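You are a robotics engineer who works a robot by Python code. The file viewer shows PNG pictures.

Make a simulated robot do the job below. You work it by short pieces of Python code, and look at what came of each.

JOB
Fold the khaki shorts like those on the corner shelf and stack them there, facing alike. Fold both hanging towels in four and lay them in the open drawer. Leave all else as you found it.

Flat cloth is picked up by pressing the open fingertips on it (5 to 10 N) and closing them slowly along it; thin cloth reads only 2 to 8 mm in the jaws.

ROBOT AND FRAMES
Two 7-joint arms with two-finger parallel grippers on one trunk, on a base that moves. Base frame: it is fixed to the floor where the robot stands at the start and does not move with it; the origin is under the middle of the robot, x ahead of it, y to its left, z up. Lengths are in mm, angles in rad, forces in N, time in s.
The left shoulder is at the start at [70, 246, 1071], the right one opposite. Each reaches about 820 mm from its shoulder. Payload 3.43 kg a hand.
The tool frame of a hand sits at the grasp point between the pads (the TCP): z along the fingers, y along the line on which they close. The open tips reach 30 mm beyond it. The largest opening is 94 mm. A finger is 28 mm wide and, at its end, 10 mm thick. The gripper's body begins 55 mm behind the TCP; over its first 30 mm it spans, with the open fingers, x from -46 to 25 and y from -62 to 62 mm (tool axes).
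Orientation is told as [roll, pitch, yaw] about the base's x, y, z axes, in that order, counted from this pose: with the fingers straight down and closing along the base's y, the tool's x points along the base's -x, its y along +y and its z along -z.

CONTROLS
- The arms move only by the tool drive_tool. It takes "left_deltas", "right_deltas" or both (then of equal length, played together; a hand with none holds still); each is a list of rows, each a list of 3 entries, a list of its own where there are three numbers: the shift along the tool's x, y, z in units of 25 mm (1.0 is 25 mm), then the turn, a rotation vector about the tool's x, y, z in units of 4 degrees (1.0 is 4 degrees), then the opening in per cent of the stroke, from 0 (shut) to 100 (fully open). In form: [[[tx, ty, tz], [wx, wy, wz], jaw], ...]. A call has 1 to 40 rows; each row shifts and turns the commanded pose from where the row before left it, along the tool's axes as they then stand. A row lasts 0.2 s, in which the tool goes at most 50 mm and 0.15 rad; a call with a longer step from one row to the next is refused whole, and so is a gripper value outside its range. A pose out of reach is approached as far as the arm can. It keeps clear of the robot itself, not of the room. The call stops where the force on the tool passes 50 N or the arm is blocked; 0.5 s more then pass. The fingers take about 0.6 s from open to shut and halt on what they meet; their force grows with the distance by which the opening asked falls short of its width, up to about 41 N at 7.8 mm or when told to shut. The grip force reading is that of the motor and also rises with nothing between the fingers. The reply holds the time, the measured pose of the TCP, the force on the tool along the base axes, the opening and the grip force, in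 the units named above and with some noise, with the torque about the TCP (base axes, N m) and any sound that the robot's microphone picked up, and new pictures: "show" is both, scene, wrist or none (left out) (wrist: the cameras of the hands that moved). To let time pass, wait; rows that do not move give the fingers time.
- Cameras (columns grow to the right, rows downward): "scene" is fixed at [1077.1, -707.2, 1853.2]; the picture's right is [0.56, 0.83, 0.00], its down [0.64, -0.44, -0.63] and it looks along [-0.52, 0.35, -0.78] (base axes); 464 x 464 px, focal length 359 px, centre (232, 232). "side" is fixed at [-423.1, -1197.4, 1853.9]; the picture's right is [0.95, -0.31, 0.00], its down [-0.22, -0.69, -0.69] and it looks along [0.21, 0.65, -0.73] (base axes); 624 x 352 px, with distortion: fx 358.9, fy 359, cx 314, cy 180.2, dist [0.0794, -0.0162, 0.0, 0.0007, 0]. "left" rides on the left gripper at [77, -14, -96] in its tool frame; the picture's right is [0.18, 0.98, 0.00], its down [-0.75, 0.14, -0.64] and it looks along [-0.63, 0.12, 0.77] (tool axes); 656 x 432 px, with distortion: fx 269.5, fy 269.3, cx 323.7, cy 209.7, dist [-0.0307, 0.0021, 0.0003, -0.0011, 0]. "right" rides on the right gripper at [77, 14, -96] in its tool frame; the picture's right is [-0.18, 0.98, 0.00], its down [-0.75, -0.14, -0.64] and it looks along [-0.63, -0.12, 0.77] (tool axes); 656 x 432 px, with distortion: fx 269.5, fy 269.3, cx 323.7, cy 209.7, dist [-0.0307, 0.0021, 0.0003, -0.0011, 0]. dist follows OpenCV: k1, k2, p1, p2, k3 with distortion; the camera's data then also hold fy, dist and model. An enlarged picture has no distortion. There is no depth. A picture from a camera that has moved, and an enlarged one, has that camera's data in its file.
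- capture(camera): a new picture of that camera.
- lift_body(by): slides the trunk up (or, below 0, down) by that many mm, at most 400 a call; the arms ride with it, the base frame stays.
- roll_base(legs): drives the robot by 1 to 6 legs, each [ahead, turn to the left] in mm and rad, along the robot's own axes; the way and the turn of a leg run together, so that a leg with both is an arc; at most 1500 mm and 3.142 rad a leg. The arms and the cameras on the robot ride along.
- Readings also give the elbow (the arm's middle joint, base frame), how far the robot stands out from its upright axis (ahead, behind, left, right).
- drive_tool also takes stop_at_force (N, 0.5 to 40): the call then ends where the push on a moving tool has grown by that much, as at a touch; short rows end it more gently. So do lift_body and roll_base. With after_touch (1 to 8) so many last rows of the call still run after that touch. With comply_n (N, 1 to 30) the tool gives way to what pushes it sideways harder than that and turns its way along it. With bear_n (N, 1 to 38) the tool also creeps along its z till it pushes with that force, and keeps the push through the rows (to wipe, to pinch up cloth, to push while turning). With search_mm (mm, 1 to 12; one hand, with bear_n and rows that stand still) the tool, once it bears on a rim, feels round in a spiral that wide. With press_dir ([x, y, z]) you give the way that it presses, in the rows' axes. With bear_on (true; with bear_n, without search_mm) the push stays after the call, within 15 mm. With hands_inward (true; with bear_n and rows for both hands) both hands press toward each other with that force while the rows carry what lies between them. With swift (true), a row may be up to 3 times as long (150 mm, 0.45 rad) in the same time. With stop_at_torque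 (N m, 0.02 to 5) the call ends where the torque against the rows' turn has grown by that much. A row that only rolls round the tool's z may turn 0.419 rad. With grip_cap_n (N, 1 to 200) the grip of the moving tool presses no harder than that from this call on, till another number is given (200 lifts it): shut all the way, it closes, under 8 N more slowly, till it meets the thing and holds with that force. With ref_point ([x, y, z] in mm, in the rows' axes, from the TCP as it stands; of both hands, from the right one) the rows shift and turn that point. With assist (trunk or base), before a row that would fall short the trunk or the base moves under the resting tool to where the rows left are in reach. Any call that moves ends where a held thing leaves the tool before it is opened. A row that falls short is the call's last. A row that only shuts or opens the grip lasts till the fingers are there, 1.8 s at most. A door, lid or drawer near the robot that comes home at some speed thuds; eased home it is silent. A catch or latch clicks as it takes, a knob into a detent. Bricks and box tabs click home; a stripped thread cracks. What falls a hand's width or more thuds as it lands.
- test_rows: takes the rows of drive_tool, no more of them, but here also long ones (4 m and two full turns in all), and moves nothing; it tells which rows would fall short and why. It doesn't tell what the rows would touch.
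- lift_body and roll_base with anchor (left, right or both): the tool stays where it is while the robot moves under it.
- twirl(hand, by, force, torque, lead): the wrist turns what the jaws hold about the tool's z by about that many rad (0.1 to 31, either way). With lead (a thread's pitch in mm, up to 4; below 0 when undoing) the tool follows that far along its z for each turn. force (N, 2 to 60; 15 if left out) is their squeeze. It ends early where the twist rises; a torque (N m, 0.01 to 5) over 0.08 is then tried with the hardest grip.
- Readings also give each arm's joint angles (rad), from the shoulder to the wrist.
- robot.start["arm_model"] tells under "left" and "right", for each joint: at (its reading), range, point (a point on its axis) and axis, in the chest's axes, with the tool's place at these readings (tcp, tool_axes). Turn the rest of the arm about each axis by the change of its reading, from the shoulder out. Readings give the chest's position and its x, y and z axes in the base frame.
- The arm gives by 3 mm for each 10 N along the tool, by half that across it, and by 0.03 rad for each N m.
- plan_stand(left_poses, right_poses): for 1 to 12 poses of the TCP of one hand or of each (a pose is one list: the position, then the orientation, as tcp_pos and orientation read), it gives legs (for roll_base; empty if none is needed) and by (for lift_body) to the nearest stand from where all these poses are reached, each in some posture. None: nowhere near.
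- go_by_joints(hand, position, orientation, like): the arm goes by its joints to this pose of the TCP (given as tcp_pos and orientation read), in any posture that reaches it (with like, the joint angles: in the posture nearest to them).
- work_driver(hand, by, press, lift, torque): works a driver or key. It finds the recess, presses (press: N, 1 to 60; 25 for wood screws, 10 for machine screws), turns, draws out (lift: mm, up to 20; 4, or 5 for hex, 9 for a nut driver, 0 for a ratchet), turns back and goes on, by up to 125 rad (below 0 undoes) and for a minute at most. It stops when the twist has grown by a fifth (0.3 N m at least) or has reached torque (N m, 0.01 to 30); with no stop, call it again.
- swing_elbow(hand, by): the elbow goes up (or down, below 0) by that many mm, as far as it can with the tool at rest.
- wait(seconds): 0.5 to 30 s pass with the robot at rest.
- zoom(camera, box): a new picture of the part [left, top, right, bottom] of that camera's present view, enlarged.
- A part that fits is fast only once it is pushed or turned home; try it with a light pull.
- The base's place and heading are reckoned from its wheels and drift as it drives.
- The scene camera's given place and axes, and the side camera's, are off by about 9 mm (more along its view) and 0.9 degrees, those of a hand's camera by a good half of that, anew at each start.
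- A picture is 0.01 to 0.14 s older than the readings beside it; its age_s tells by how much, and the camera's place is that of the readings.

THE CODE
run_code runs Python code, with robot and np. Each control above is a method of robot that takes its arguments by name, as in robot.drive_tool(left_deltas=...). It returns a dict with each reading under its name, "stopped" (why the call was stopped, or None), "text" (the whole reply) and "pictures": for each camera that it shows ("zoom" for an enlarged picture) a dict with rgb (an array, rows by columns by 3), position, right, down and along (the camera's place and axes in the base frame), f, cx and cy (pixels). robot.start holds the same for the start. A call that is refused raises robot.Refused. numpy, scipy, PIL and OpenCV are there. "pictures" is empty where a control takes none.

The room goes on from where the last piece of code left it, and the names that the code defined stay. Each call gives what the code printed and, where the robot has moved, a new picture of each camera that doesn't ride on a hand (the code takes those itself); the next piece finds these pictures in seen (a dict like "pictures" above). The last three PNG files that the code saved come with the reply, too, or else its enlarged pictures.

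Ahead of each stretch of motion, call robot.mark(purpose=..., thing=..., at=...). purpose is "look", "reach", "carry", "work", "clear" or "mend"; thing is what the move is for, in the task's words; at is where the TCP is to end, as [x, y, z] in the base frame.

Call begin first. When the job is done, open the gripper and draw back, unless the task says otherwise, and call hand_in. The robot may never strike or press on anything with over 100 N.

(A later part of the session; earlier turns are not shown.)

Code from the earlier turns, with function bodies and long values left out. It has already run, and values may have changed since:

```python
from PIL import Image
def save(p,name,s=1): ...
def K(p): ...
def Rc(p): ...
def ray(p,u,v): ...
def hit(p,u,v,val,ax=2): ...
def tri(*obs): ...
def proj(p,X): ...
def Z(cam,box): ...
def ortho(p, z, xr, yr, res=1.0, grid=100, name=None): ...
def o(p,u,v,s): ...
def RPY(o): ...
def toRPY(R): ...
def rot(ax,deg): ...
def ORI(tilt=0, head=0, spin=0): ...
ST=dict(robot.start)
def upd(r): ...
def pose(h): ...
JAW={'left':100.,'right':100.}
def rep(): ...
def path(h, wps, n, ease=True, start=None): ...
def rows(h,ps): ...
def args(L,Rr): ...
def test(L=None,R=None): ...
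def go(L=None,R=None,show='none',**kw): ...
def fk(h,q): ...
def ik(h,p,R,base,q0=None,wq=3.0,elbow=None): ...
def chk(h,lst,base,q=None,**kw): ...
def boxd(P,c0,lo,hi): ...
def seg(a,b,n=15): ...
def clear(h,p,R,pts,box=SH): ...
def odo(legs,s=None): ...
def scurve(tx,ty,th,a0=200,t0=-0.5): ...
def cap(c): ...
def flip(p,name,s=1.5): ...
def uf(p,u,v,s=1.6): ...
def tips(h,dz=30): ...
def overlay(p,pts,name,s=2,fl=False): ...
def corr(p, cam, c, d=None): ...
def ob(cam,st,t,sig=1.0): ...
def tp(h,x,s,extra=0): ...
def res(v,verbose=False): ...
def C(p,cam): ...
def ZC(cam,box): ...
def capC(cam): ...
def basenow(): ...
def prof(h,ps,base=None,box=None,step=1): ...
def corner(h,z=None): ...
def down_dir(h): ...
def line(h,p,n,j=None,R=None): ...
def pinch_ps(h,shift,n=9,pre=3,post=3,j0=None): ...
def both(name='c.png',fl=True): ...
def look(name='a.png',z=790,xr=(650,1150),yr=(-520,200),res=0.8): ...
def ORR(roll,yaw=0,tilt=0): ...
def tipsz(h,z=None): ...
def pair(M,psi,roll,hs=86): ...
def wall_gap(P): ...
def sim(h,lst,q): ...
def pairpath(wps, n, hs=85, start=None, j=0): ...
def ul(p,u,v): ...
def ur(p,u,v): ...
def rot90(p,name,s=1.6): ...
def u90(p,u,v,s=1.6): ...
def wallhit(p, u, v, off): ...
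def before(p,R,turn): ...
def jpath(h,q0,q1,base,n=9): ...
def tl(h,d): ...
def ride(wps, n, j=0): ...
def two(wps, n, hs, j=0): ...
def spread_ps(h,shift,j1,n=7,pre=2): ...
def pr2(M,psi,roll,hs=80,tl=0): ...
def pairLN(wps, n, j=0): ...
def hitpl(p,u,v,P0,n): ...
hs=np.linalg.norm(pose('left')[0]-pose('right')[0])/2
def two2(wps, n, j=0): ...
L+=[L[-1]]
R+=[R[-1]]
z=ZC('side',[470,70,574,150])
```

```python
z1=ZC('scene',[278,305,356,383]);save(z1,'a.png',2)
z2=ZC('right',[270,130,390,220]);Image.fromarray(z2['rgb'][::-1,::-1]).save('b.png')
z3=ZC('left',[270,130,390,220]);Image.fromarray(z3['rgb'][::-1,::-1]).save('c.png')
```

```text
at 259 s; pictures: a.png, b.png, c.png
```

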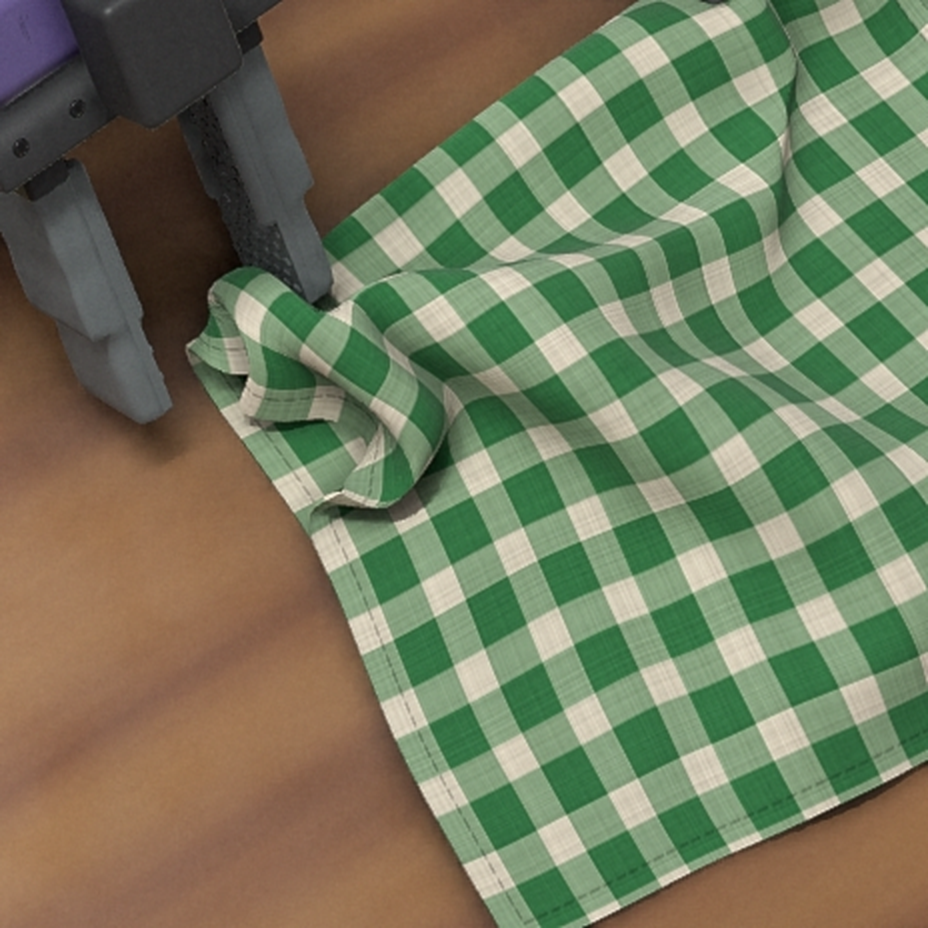

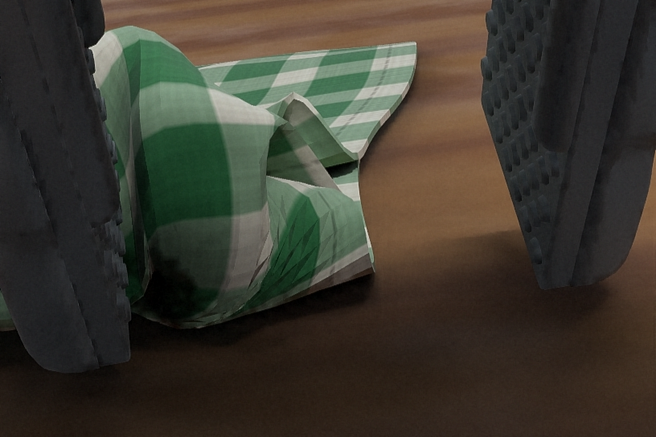

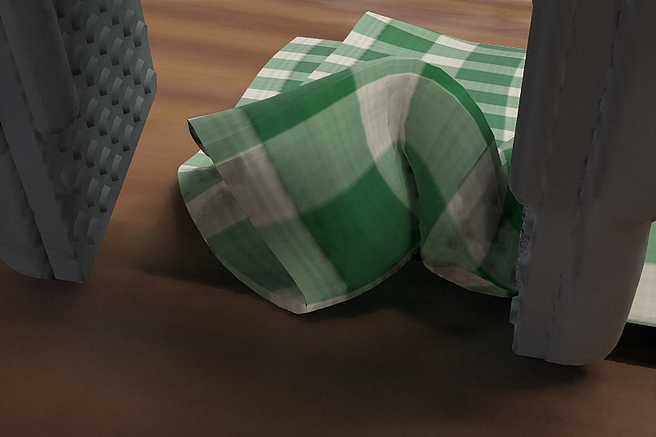

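```python
robot.mark(purpose='work',thing='green towel',at=[810,-277,816])
Q=ORI(36,0)
L=path('left',[(0.35,(794,-106,838),ORI(39,0),42),(0.7,(807,-113,836),Q,32),(1,(808,-113,819),Q,32)],8)
R=path('right',[(0.35,(792,-300,846),ORI(39,0),42),(0.7,(810,-277,842),Q,32),(1,(811,-277,821),Q,32)],8)
go(L,R);rep()
l,r=both('c.png');z1=ZC('scene',[278,305,356,383]);save(z1,'a.png',2)
```

```text
left [ 807.9 -113.   819.5] [  0.  -36.3   0.4] gap 28.4 gf 0.1 F [ 0.6  0.  -0.1] elb [730.0, 117.0, 1215.0] q [1.59, 0.17, 0.73, 1.94, -2.26, -1.3, 2.63]
right [ 811.3 -276.8  820.2] [ -0.3 -36.    0.2] gap 30.0 gf 0.1 F [-0.1  0.   0.4] elb [690.0, -583.0, 1110.0] q [1.07, 0.74, 1.23, 2.08, -2.47, -1.56, 2.28]
base [393.7, -183.4, 0.073] chest [391.6, -183.1, 1231.7] stopped None t 260.9
at 261 s; pictures: scene, side, c.png, a.png
```

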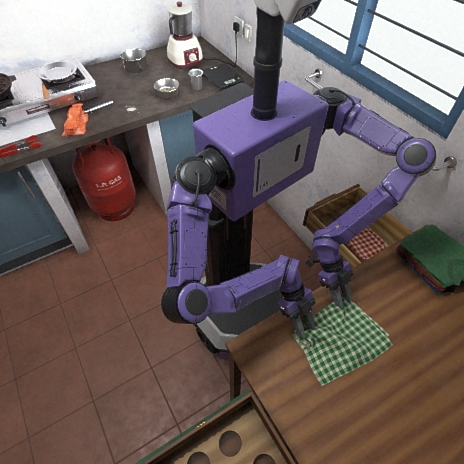

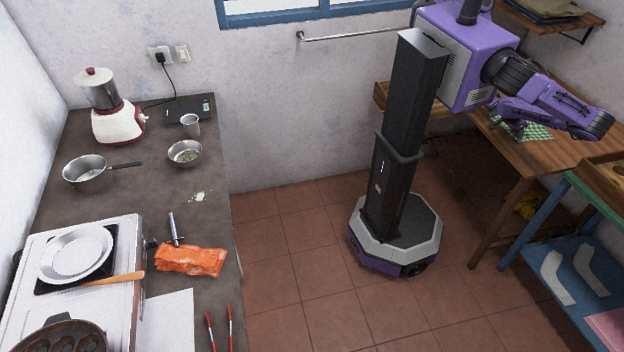

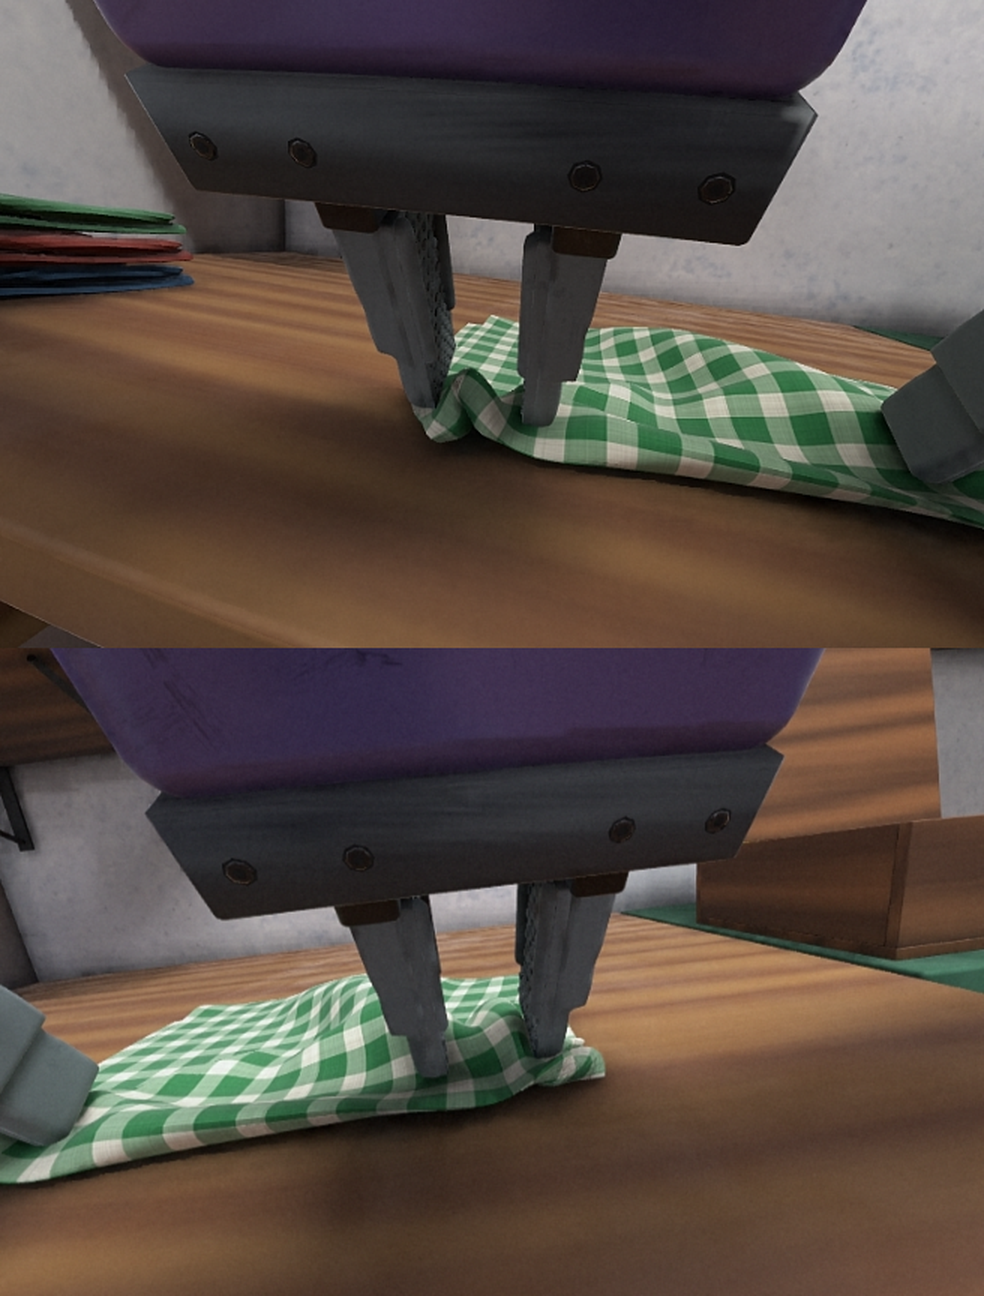

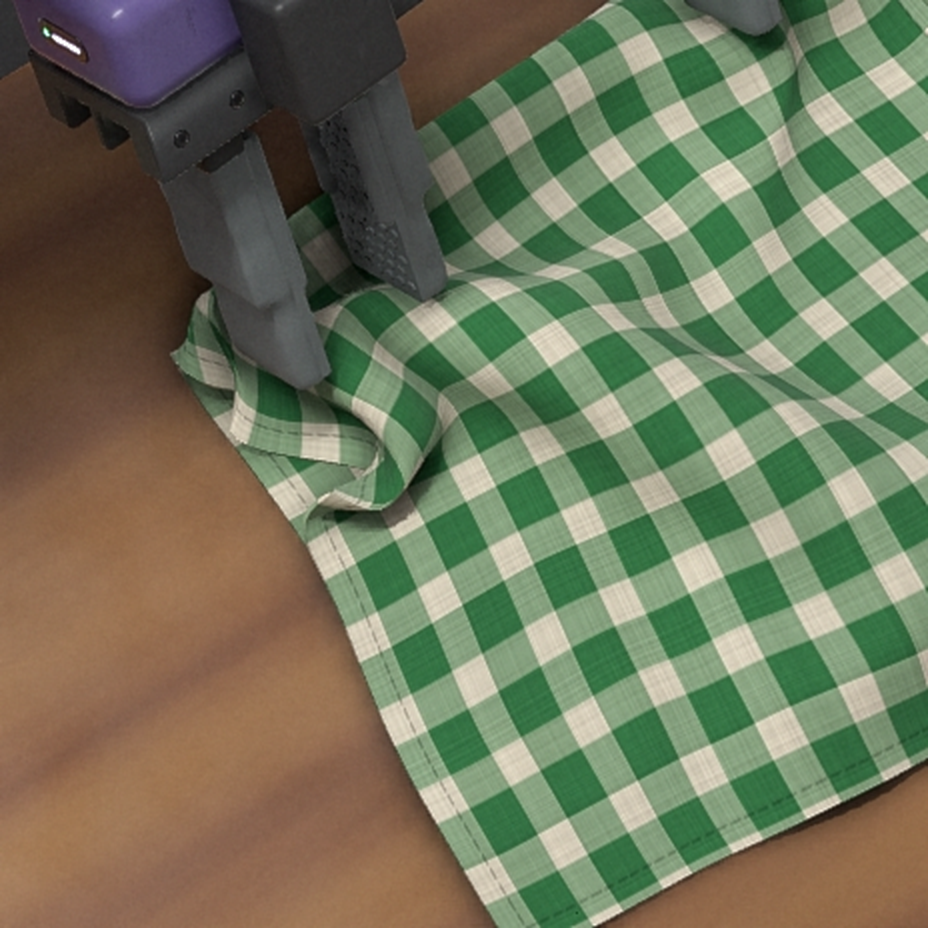

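```python
robot.mark(purpose='work',thing='green towel',at=[802,-298,816])
def stroke(h,shift,j1,yaw,n=7,pre=5):
    p,Q=pose(h);j0=JAW[h];ps=[(p,Q,j0)]*pre
    for i in range(1,n+1):
        s=i/n;ps.append((p+np.array(shift,float)*s,rot('z',yaw*s)@Q,j0+(j1-j0)*s))
    return ps+[ps[-1]]
L=stroke('left',[0,11,0],52,0);R=stroke('right',[-8,-22,0],70,-10)
go(L,R,bear_n=5,press_dir=down_dir('right'));rep()
l,r=both('c.png');z1=ZC('scene',[278,305,356,383]);save(z1,'a.png',2);look('b.png',z=790,xr=(650,1100),yr=(-450,50),res=0.5)
```

```text
left [ 807.1 -102.9  814.4] [  0.1 -36.2  -0.1] gap 48.8 gf 0.6 F [ 0.9 -3.   4.5] elb [729.0, 123.0, 1214.0] q [1.59, 0.18, 0.7, 1.94, -2.29, -1.28, 2.63]
right [ 803.1 -298.   814.6] [  0.  -36.2  -9.9] gap 65.3 gf 0.0 F [1.8 3.6 5.6] elb [682.0, -586.0, 1102.0] q [1.02, 0.75, 1.25, 2.08, -2.42, -1.69, 2.46]
base [393.7, -183.4, 0.073] chest [390.7, -182.9, 1231.7] stopped None t 263.8
at 264 s; pictures: scene, side, c.png, a.png, b.png
```

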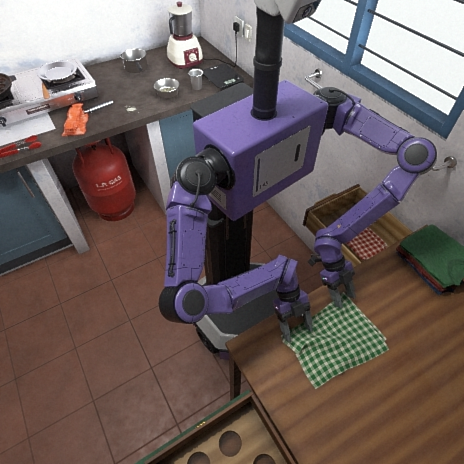

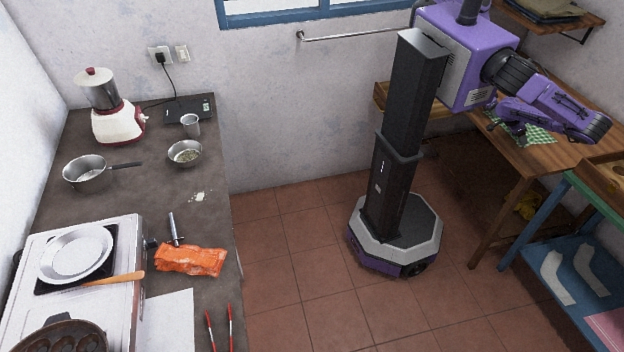

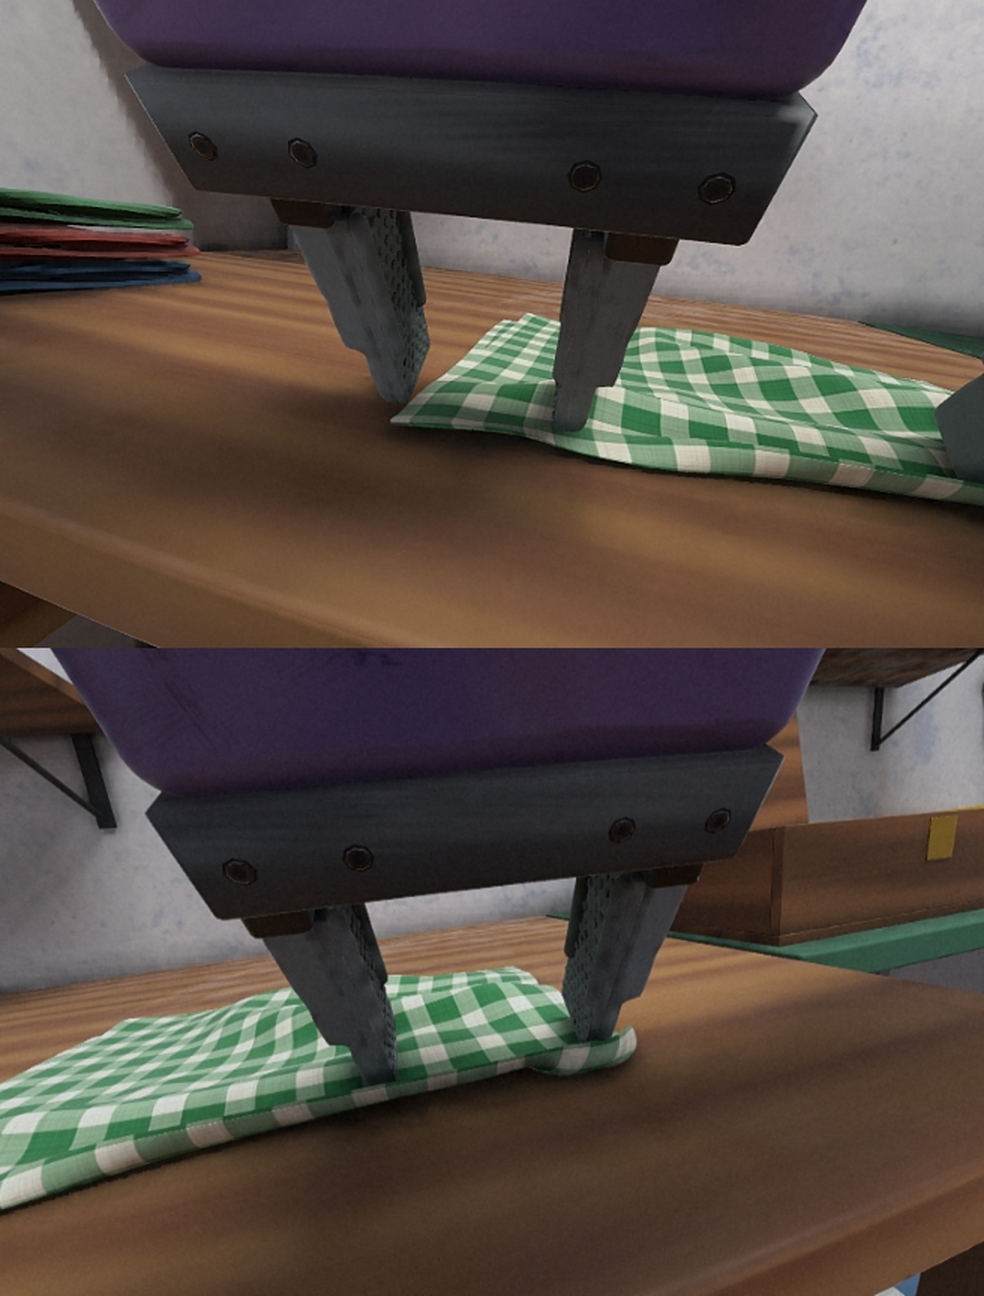

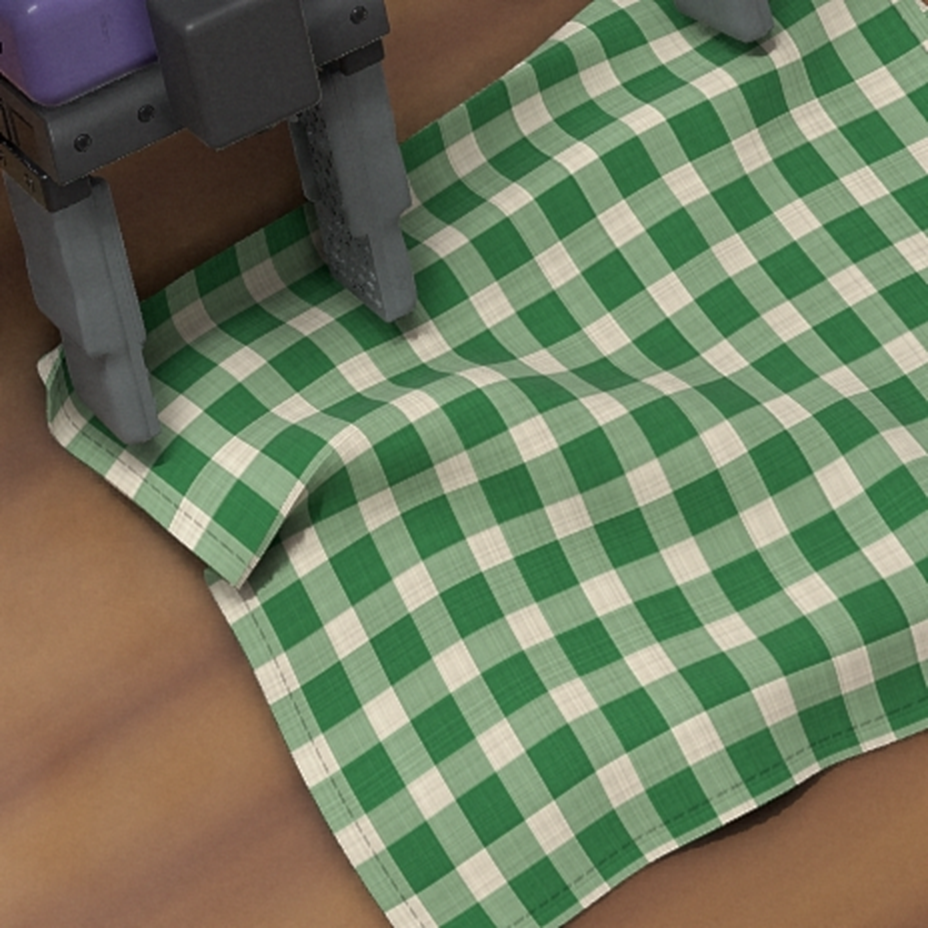

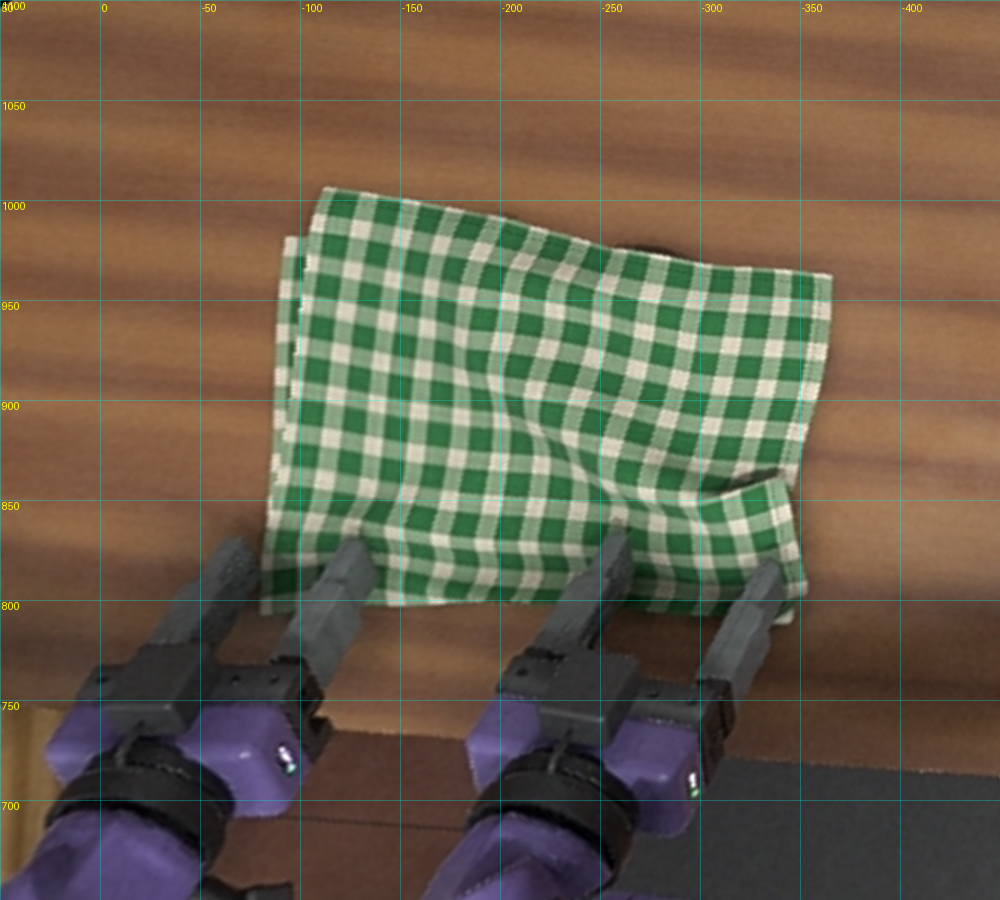

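```python
robot.mark(purpose='reach',thing='green towel',at=[890,-221,858])
L=path('left',[(0.2,(803,-103,850),ORI(34,0),52),(0.6,(803,-126,868),ORI(13,-2),51),(1,(813,-214,858),ORR(0,-5),50)],14)
R=path('right',[(0.2,(800,-298,850),ORI(34,-9),70),(0.6,(935,-292,870),ORI(13,-6),58),(1,(966,-227,858),ORR(0,-5),50)],14)
r=test(L,R)
if 'every row' in r['text']:
    go(L,R);rep()
    l=capC('left');r=capC('right')
    a=ortho(l,788,(740,1040),(-400,-20),0.5,grid=50);b=ortho(r,788,(740,1040),(-400,-20),0.5,grid=50)
    Image.fromarray(np.vstack([np.array(a),np.array(b)])).save('a.png')
    z=ZC('side',[470,70,574,150]);save(z,'b.png',1.5)
    Image.fromarray(np.vstack([l['rgb'][::-1,::-1],r['rgb'][::-1,::-1]])).resize((984,1296),Image.LANCZOS).save('c.png')
```

```text
left_deltas max step 21.8 mm 4.5 deg
right_deltas max step 38.6 mm 4.5 deg
every row is in reach
left [ 813.4 -212.5  856.2] [-0.2  0.  -5. ] gap 48.8 gf 0.0 F [ 0.3 -0.1 -0.1] elb [734.0, 58.0, 1231.0] q [1.63, -0.02, 0.97, 1.49, -1.14, -1.14, 1.61]
right [ 966.4 -228.9  855.3] [-0.2  0.3 -5.2] gap 46.9 gf 0.0 F [-0.8  0.1 -0.9] elb [751.0, -468.0, 1137.0] q [1.24, 0.32, 1.54, 1.14, -1.34, -1.57, 1.48]
base [393.6, -183.4, 0.073] chest [391.6, -183.2, 1231.6] stopped None t 267.2
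at 267 s; pictures: scene, side, a.png, b.png, c.png
```

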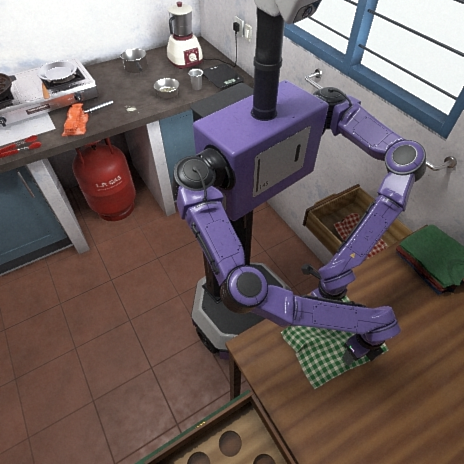

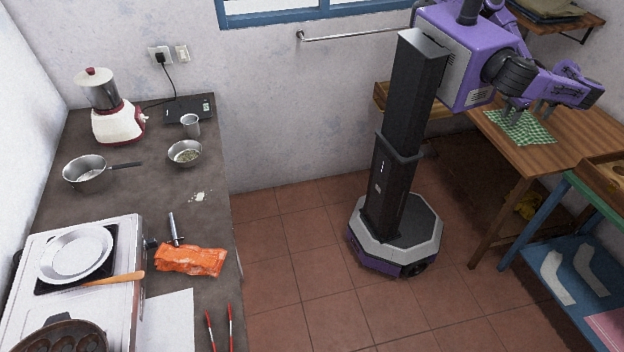

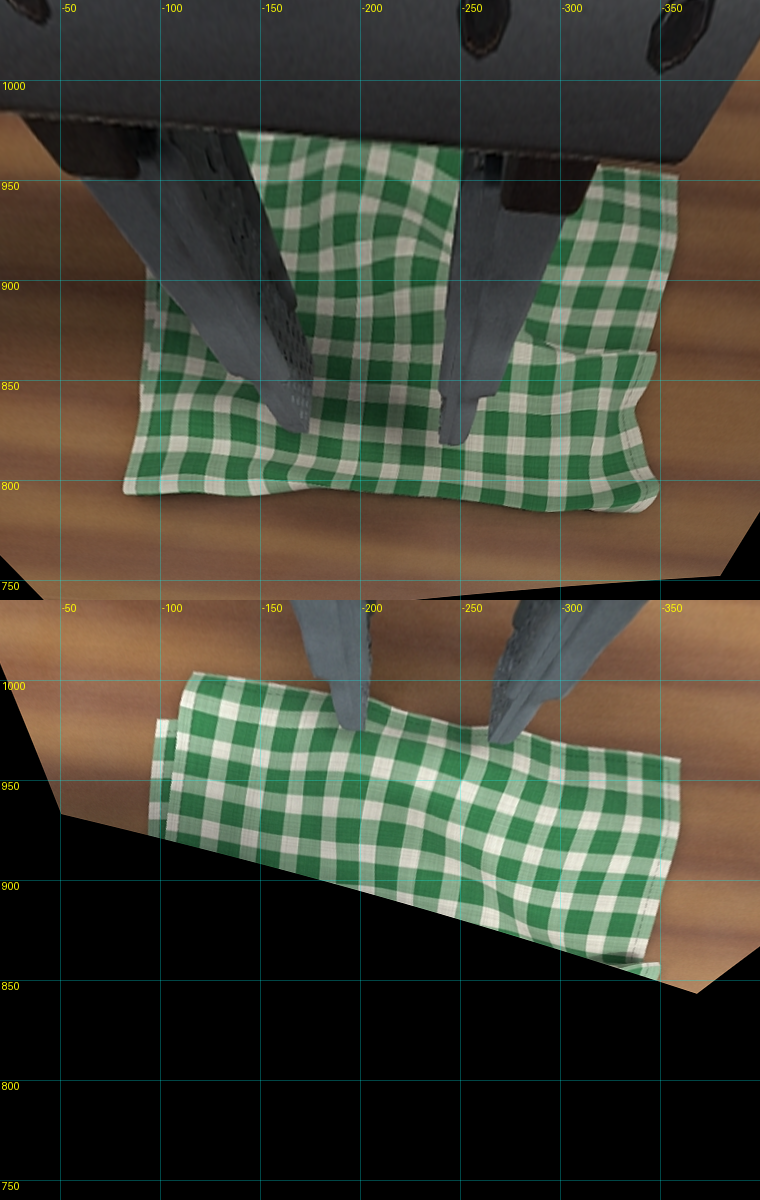

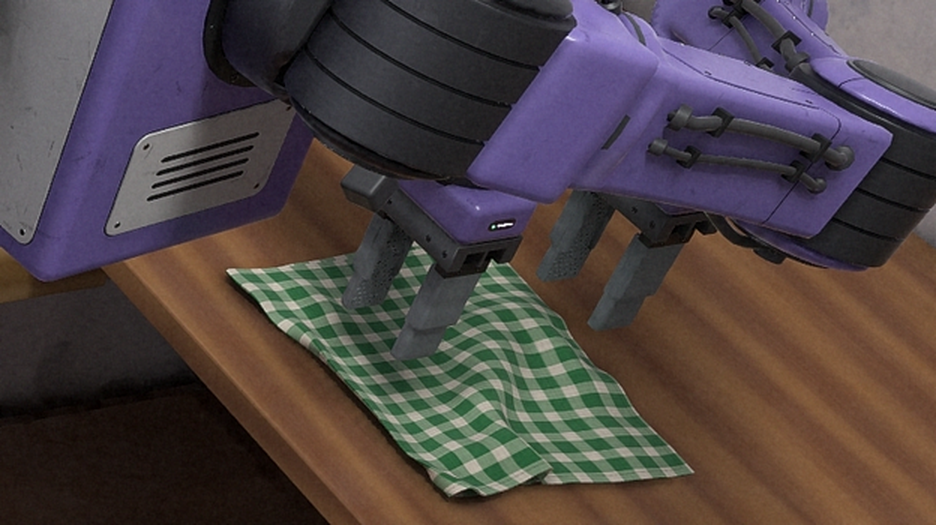

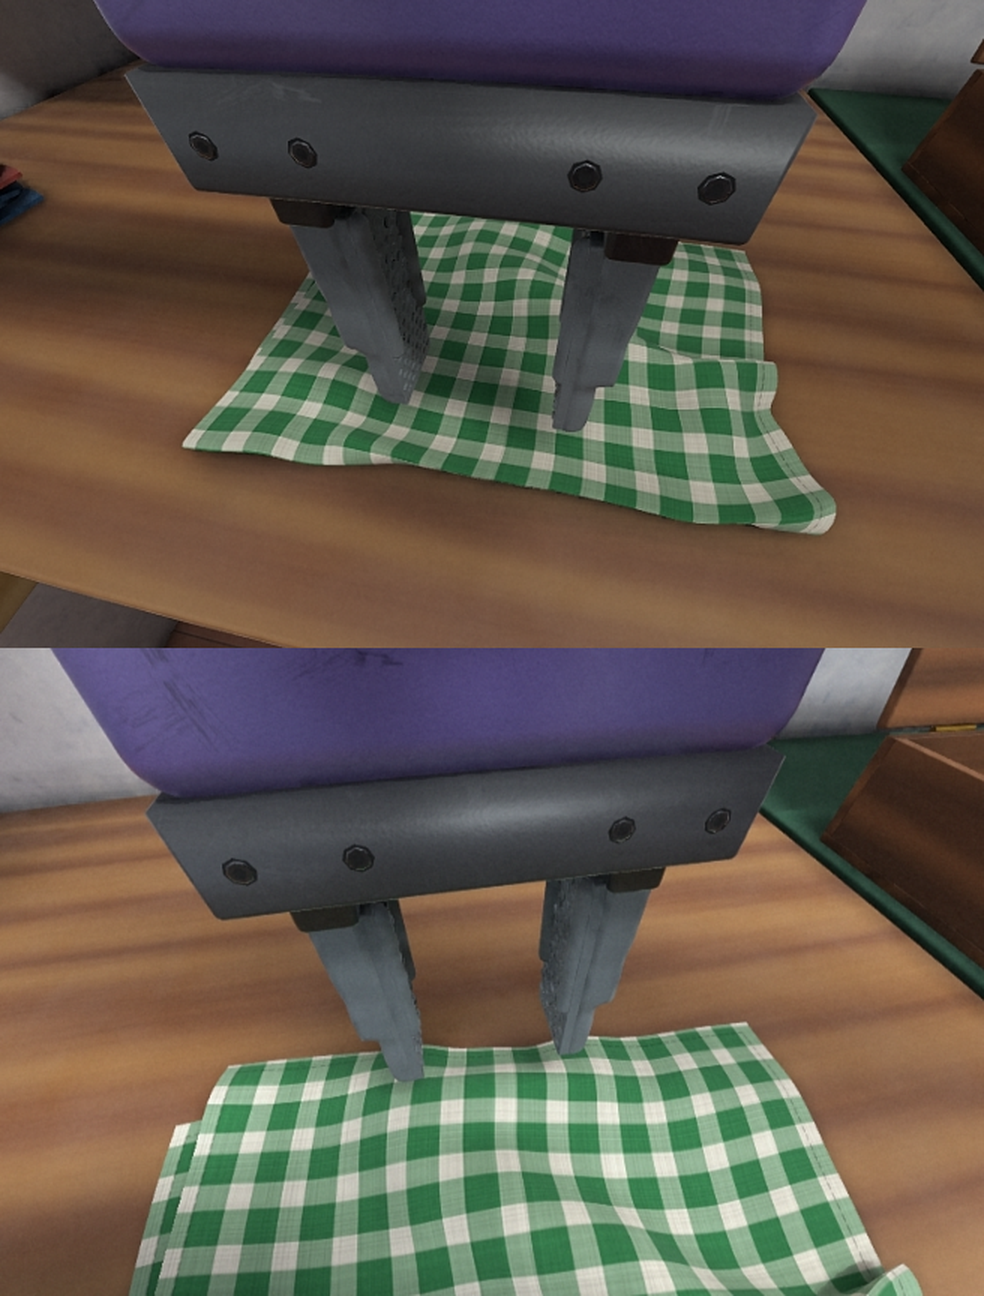

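```python
robot.mark(purpose='reach',thing='green towel',at=[884,-220,814])
L=path('left',[(1,(809,-214,817),ORR(0,-5),50)],5);R=path('right',[(1,(958,-226.5,817),ORR(0,-5),50)],5)
go(L,R);rep()
L=pinch_ps('left',[0,0,0],n=8,pre=5);R=pinch_ps('right',[0,0,0],n=8,pre=5)
r=go(L,R,bear_n=7);rep()
l,r=both('c.png');z=ZC('side',[470,70,574,150]);save(z,'a.png',1.5)
```

```text
left [ 809.8 -213.7  816.7] [-0.2  0.  -5. ] gap 47.9 gf 0.0 F [ 0.6 -0.4  0.5] elb [733.0, 48.0, 1203.0] q [1.54, -0.06, 0.93, 1.42, -1.2, -1.09, 1.6]
right [ 958.4 -226.3  816.7] [-0.2  0.3 -5.2] gap 46.9 gf 0.0 F [ 0.3  0.2 -0.9] elb [746.0, -459.0, 1121.0] q [1.19, 0.29, 1.5, 1.09, -1.39, -1.48, 1.44]
base [393.7, -183.4, 0.073] chest [391.6, -183.1, 1230.2] stopped None t 269.0
left [ 808.9 -213.8  812.2] [ 0.1  0.  -4.8] gap 8.6 gf 12.7 F [ 1.2 -0.4  6.8] elb [732.0, 44.0, 1201.0] q [1.53, -0.07, 0.92, 1.4, -1.2, -1.09, 1.6]
right [ 957.7 -225.8  813.2] [ 0.4  0.  -5.1] gap 8.2 gf 33.6 F [-0.1  2.1  7.3] elb [746.0, -459.0, 1121.0] q [1.19, 0.29, 1.48, 1.08, -1.39, -1.45, 1.42]
base [393.7, -183.4, 0.073] chest [389.9, -182.8, 1230.3] stopped None t 278.6
at 279 s; pictures: scene, side, c.png, a.png
```

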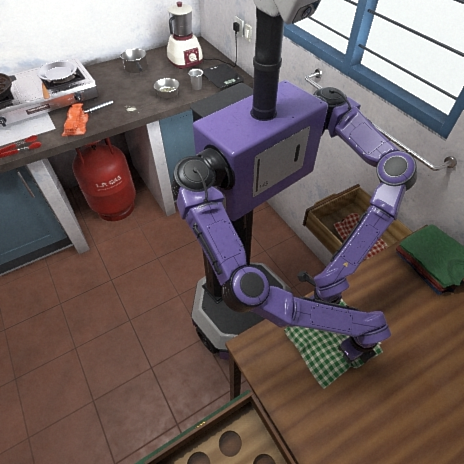

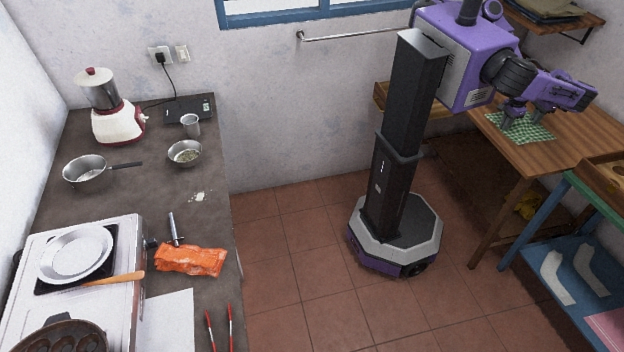

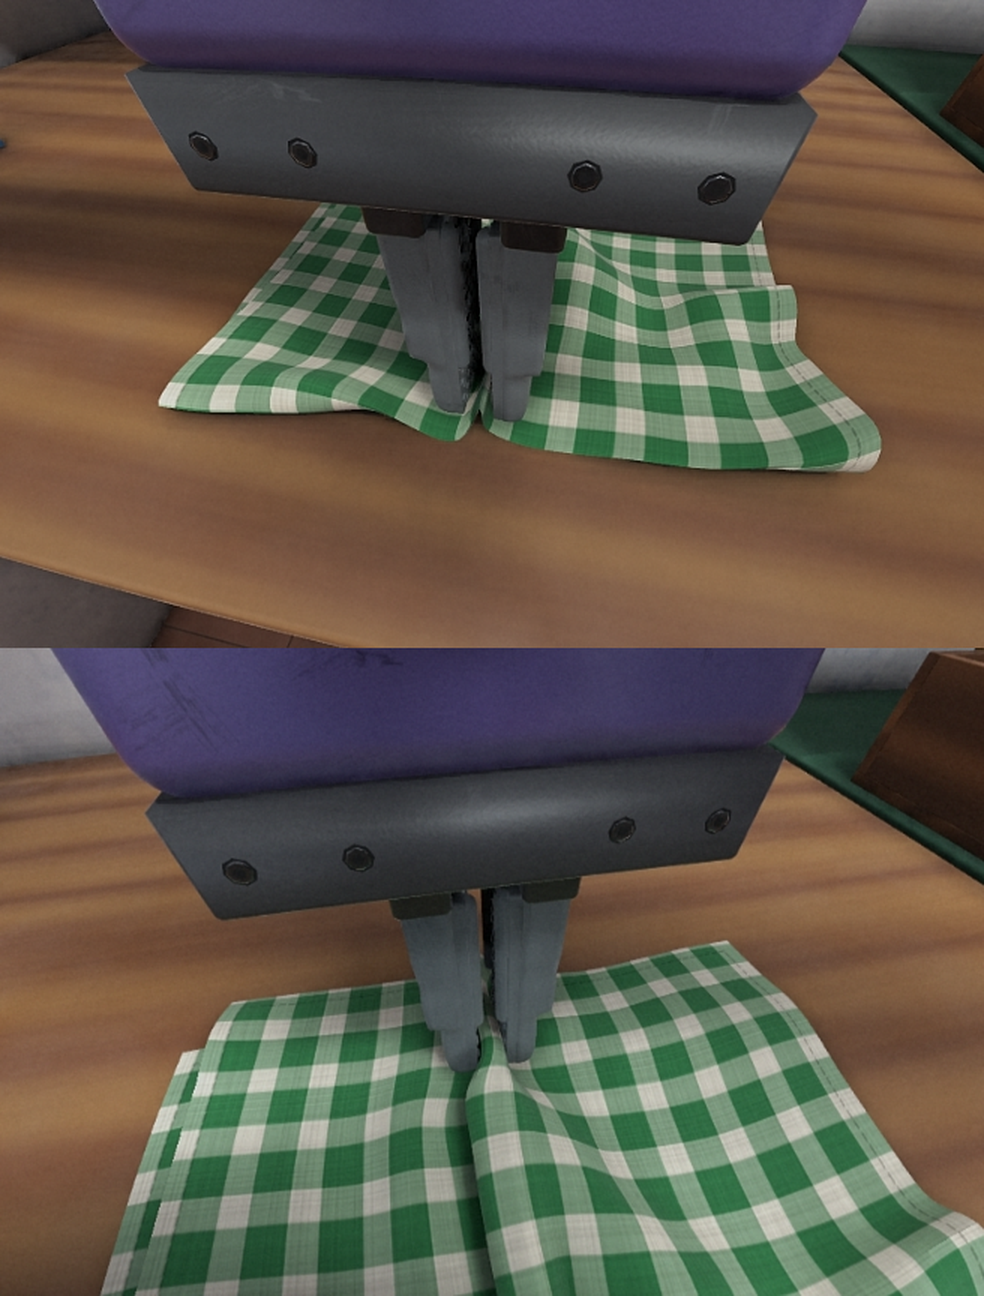

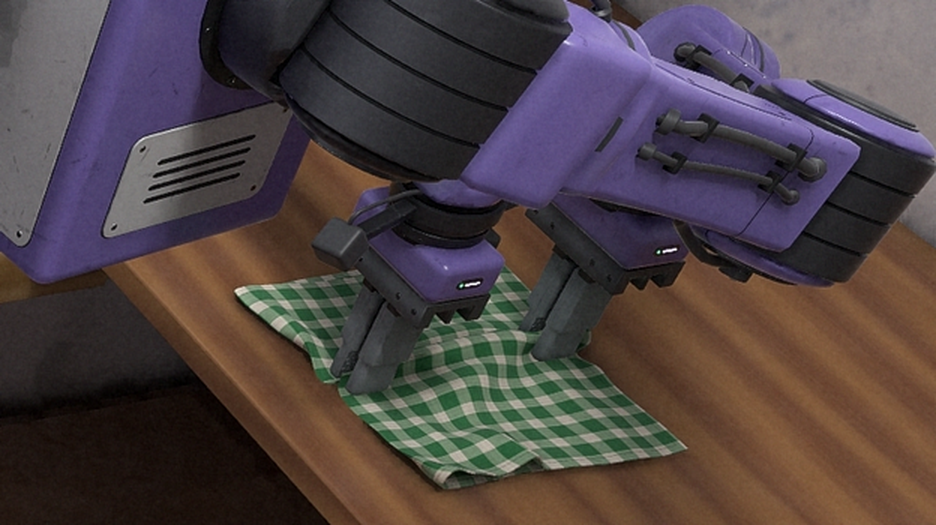

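```python
robot.mark(purpose='work',thing='green towel',at=[880,-217,965])
L,R=pairLN([(1,(880,-217,965),-6,0,77)],11)
go(L,R);rep()
l,r=both('c.png');z=ZC('side',[470,60,574,150]);save(z,'a.png',1.5);z=ZC('scene',[270,270,420,400]);save(z,'b.png',1.5)
```

```text
left [ 804.4 -208.5  961.8] [ 0.  -0.3 -5.7] gap 8.2 gf 11.5 F [ 3.6 -0.6 -0.8] elb [725.0, 81.0, 1303.0] q [1.87, 0.07, 1.07, 1.69, -0.95, -1.26, 1.66]
right [ 956.6 -224.2  961.6] [-0.6  0.2 -5.6] gap 3.6 gf 13.6 F [-3.6 -0.1 -1.4] elb [760.0, -490.0, 1198.0] q [1.46, 0.4, 1.51, 1.35, -1.11, -1.75, 1.66]
base [393.7, -183.4, 0.073] chest [391.7, -183.1, 1231.4] stopped None t 281.4
at 283 s; pictures: scene, side, c.png, a.png, b.png
```

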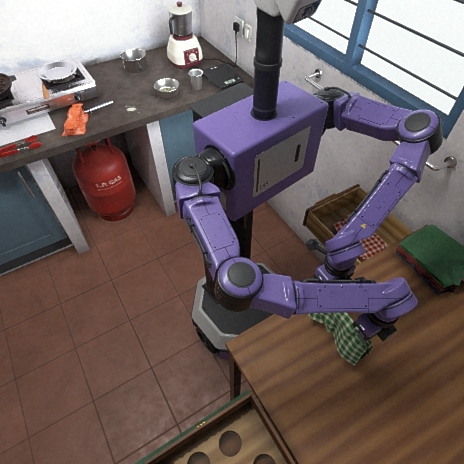

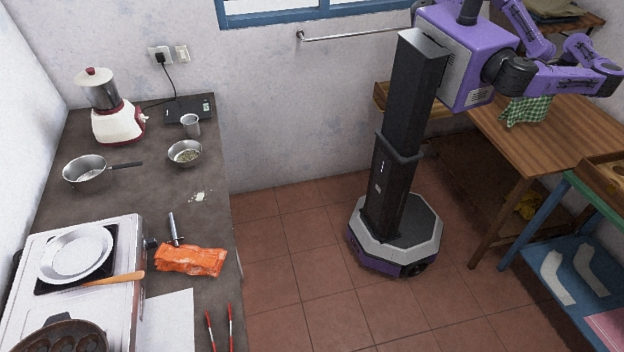

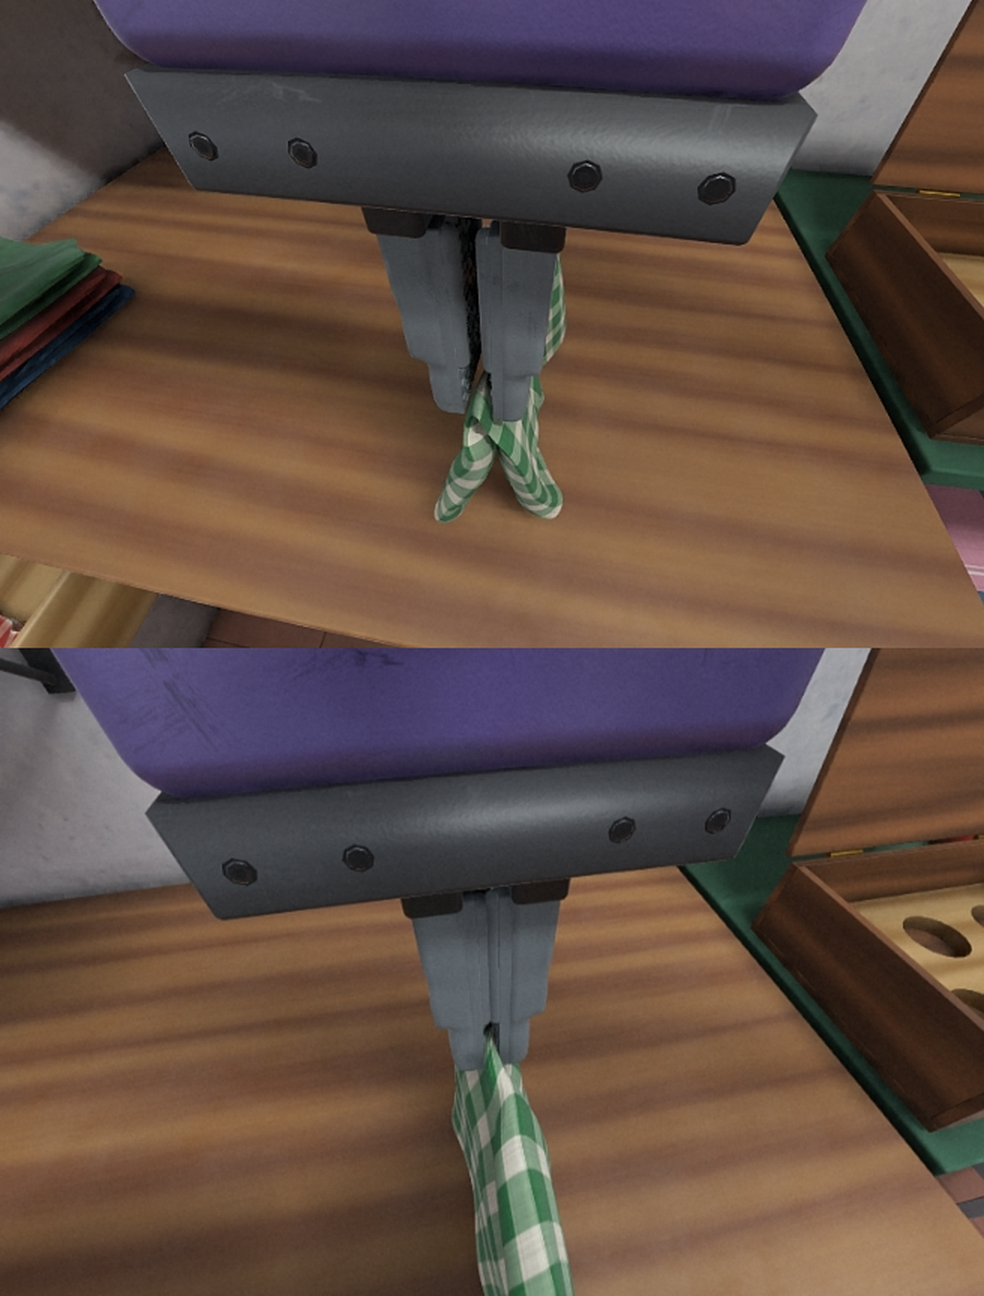

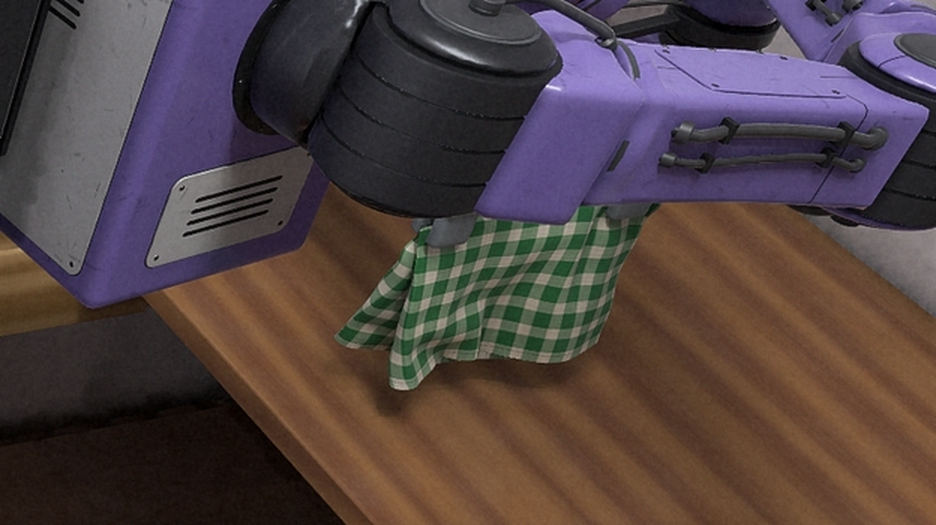

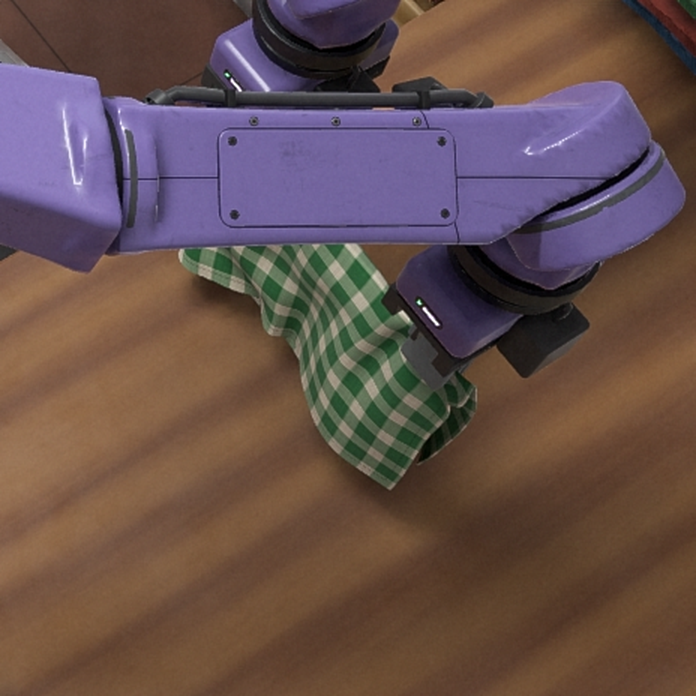

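```python
turn=0.852
robot.mark(purpose='carry',thing='green towel',at=[665,178,1005])
Mp,_=before((665,176,1005),np.eye(3),turn);print(Mp)
L,R=pairLN([(1,Mp,13-np.degrees(turn),0,75.3)],8)
go(L,R);rep()
e=np.array(ST['left_elbow'])[:2]-np.array(ST['chest position'])[:2];print('left elbow radius',np.linalg.norm(e))
if np.linalg.norm(e)<492 and not ST['stopped']:
    r=upd(robot.roll_base(legs=[[0,turn]]));rep()
    l,r=both('c.png')
    a=ortho(l,752,(400,850),(20,440),0.7,grid=50);b=ortho(r,782,(400,850),(20,440),0.7,grid=50)
    Image.fromarray(np.hstack([np.array(a),np.array(b)])).save('a.png')
    ortho(l,678,(400,850),(20,440),0.6,grid=50,name='b.png')
```

```text
[ 841.9 -152.3 1005. ]
left [ 781.8 -108.5 1004.8] [ -0.1   0.6 -35.9] gap 8.2 gf 10.6 F [ 1.6 -1.1 -0.5] elb [694.0, 191.0, 1314.0] q [1.93, 0.46, 1.13, 2.02, -0.98, -1.42, 1.15]
right [ 903.6 -196.1 1004.8] [  0.4   0.  -36.1] gap 3.6 gf 13.7 F [-1.8  0.8 -0.9] elb [760.0, -499.0, 1235.0] q [1.59, 0.43, 1.44, 1.58, -1.02, -1.74, 2.38]
base [393.7, -183.4, 0.073] chest [391.6, -182.9, 1232.0] stopped None t 286.1
left elbow radius 480.88145108747955
left [ 586.3  163.4 1005.4] [-0.1  0.7 14. ] gap 8.2 gf 11.6 F [ 1.   0.2 -0.8] elb [300.0, 289.0, 1315.0] q [1.93, 0.46, 1.12, 2.02, -0.97, -1.42, 1.15]
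right [ 732.  200. 1005.] [ 0.2  0.  13.6] gap 3.3 gf 14.0 F [-1.6 -0.3 -1.5] elb [870.0, -104.0, 1236.0] q [1.6, 0.43, 1.44, 1.58, -1.01, -1.74, 2.38]
base [389.8, -183.5, 0.94] chest [391.8, -183.1, 1232.0] stopped None t 289.1
at 290 s; pictures: scene, side, c.png, a.png, b.png
```

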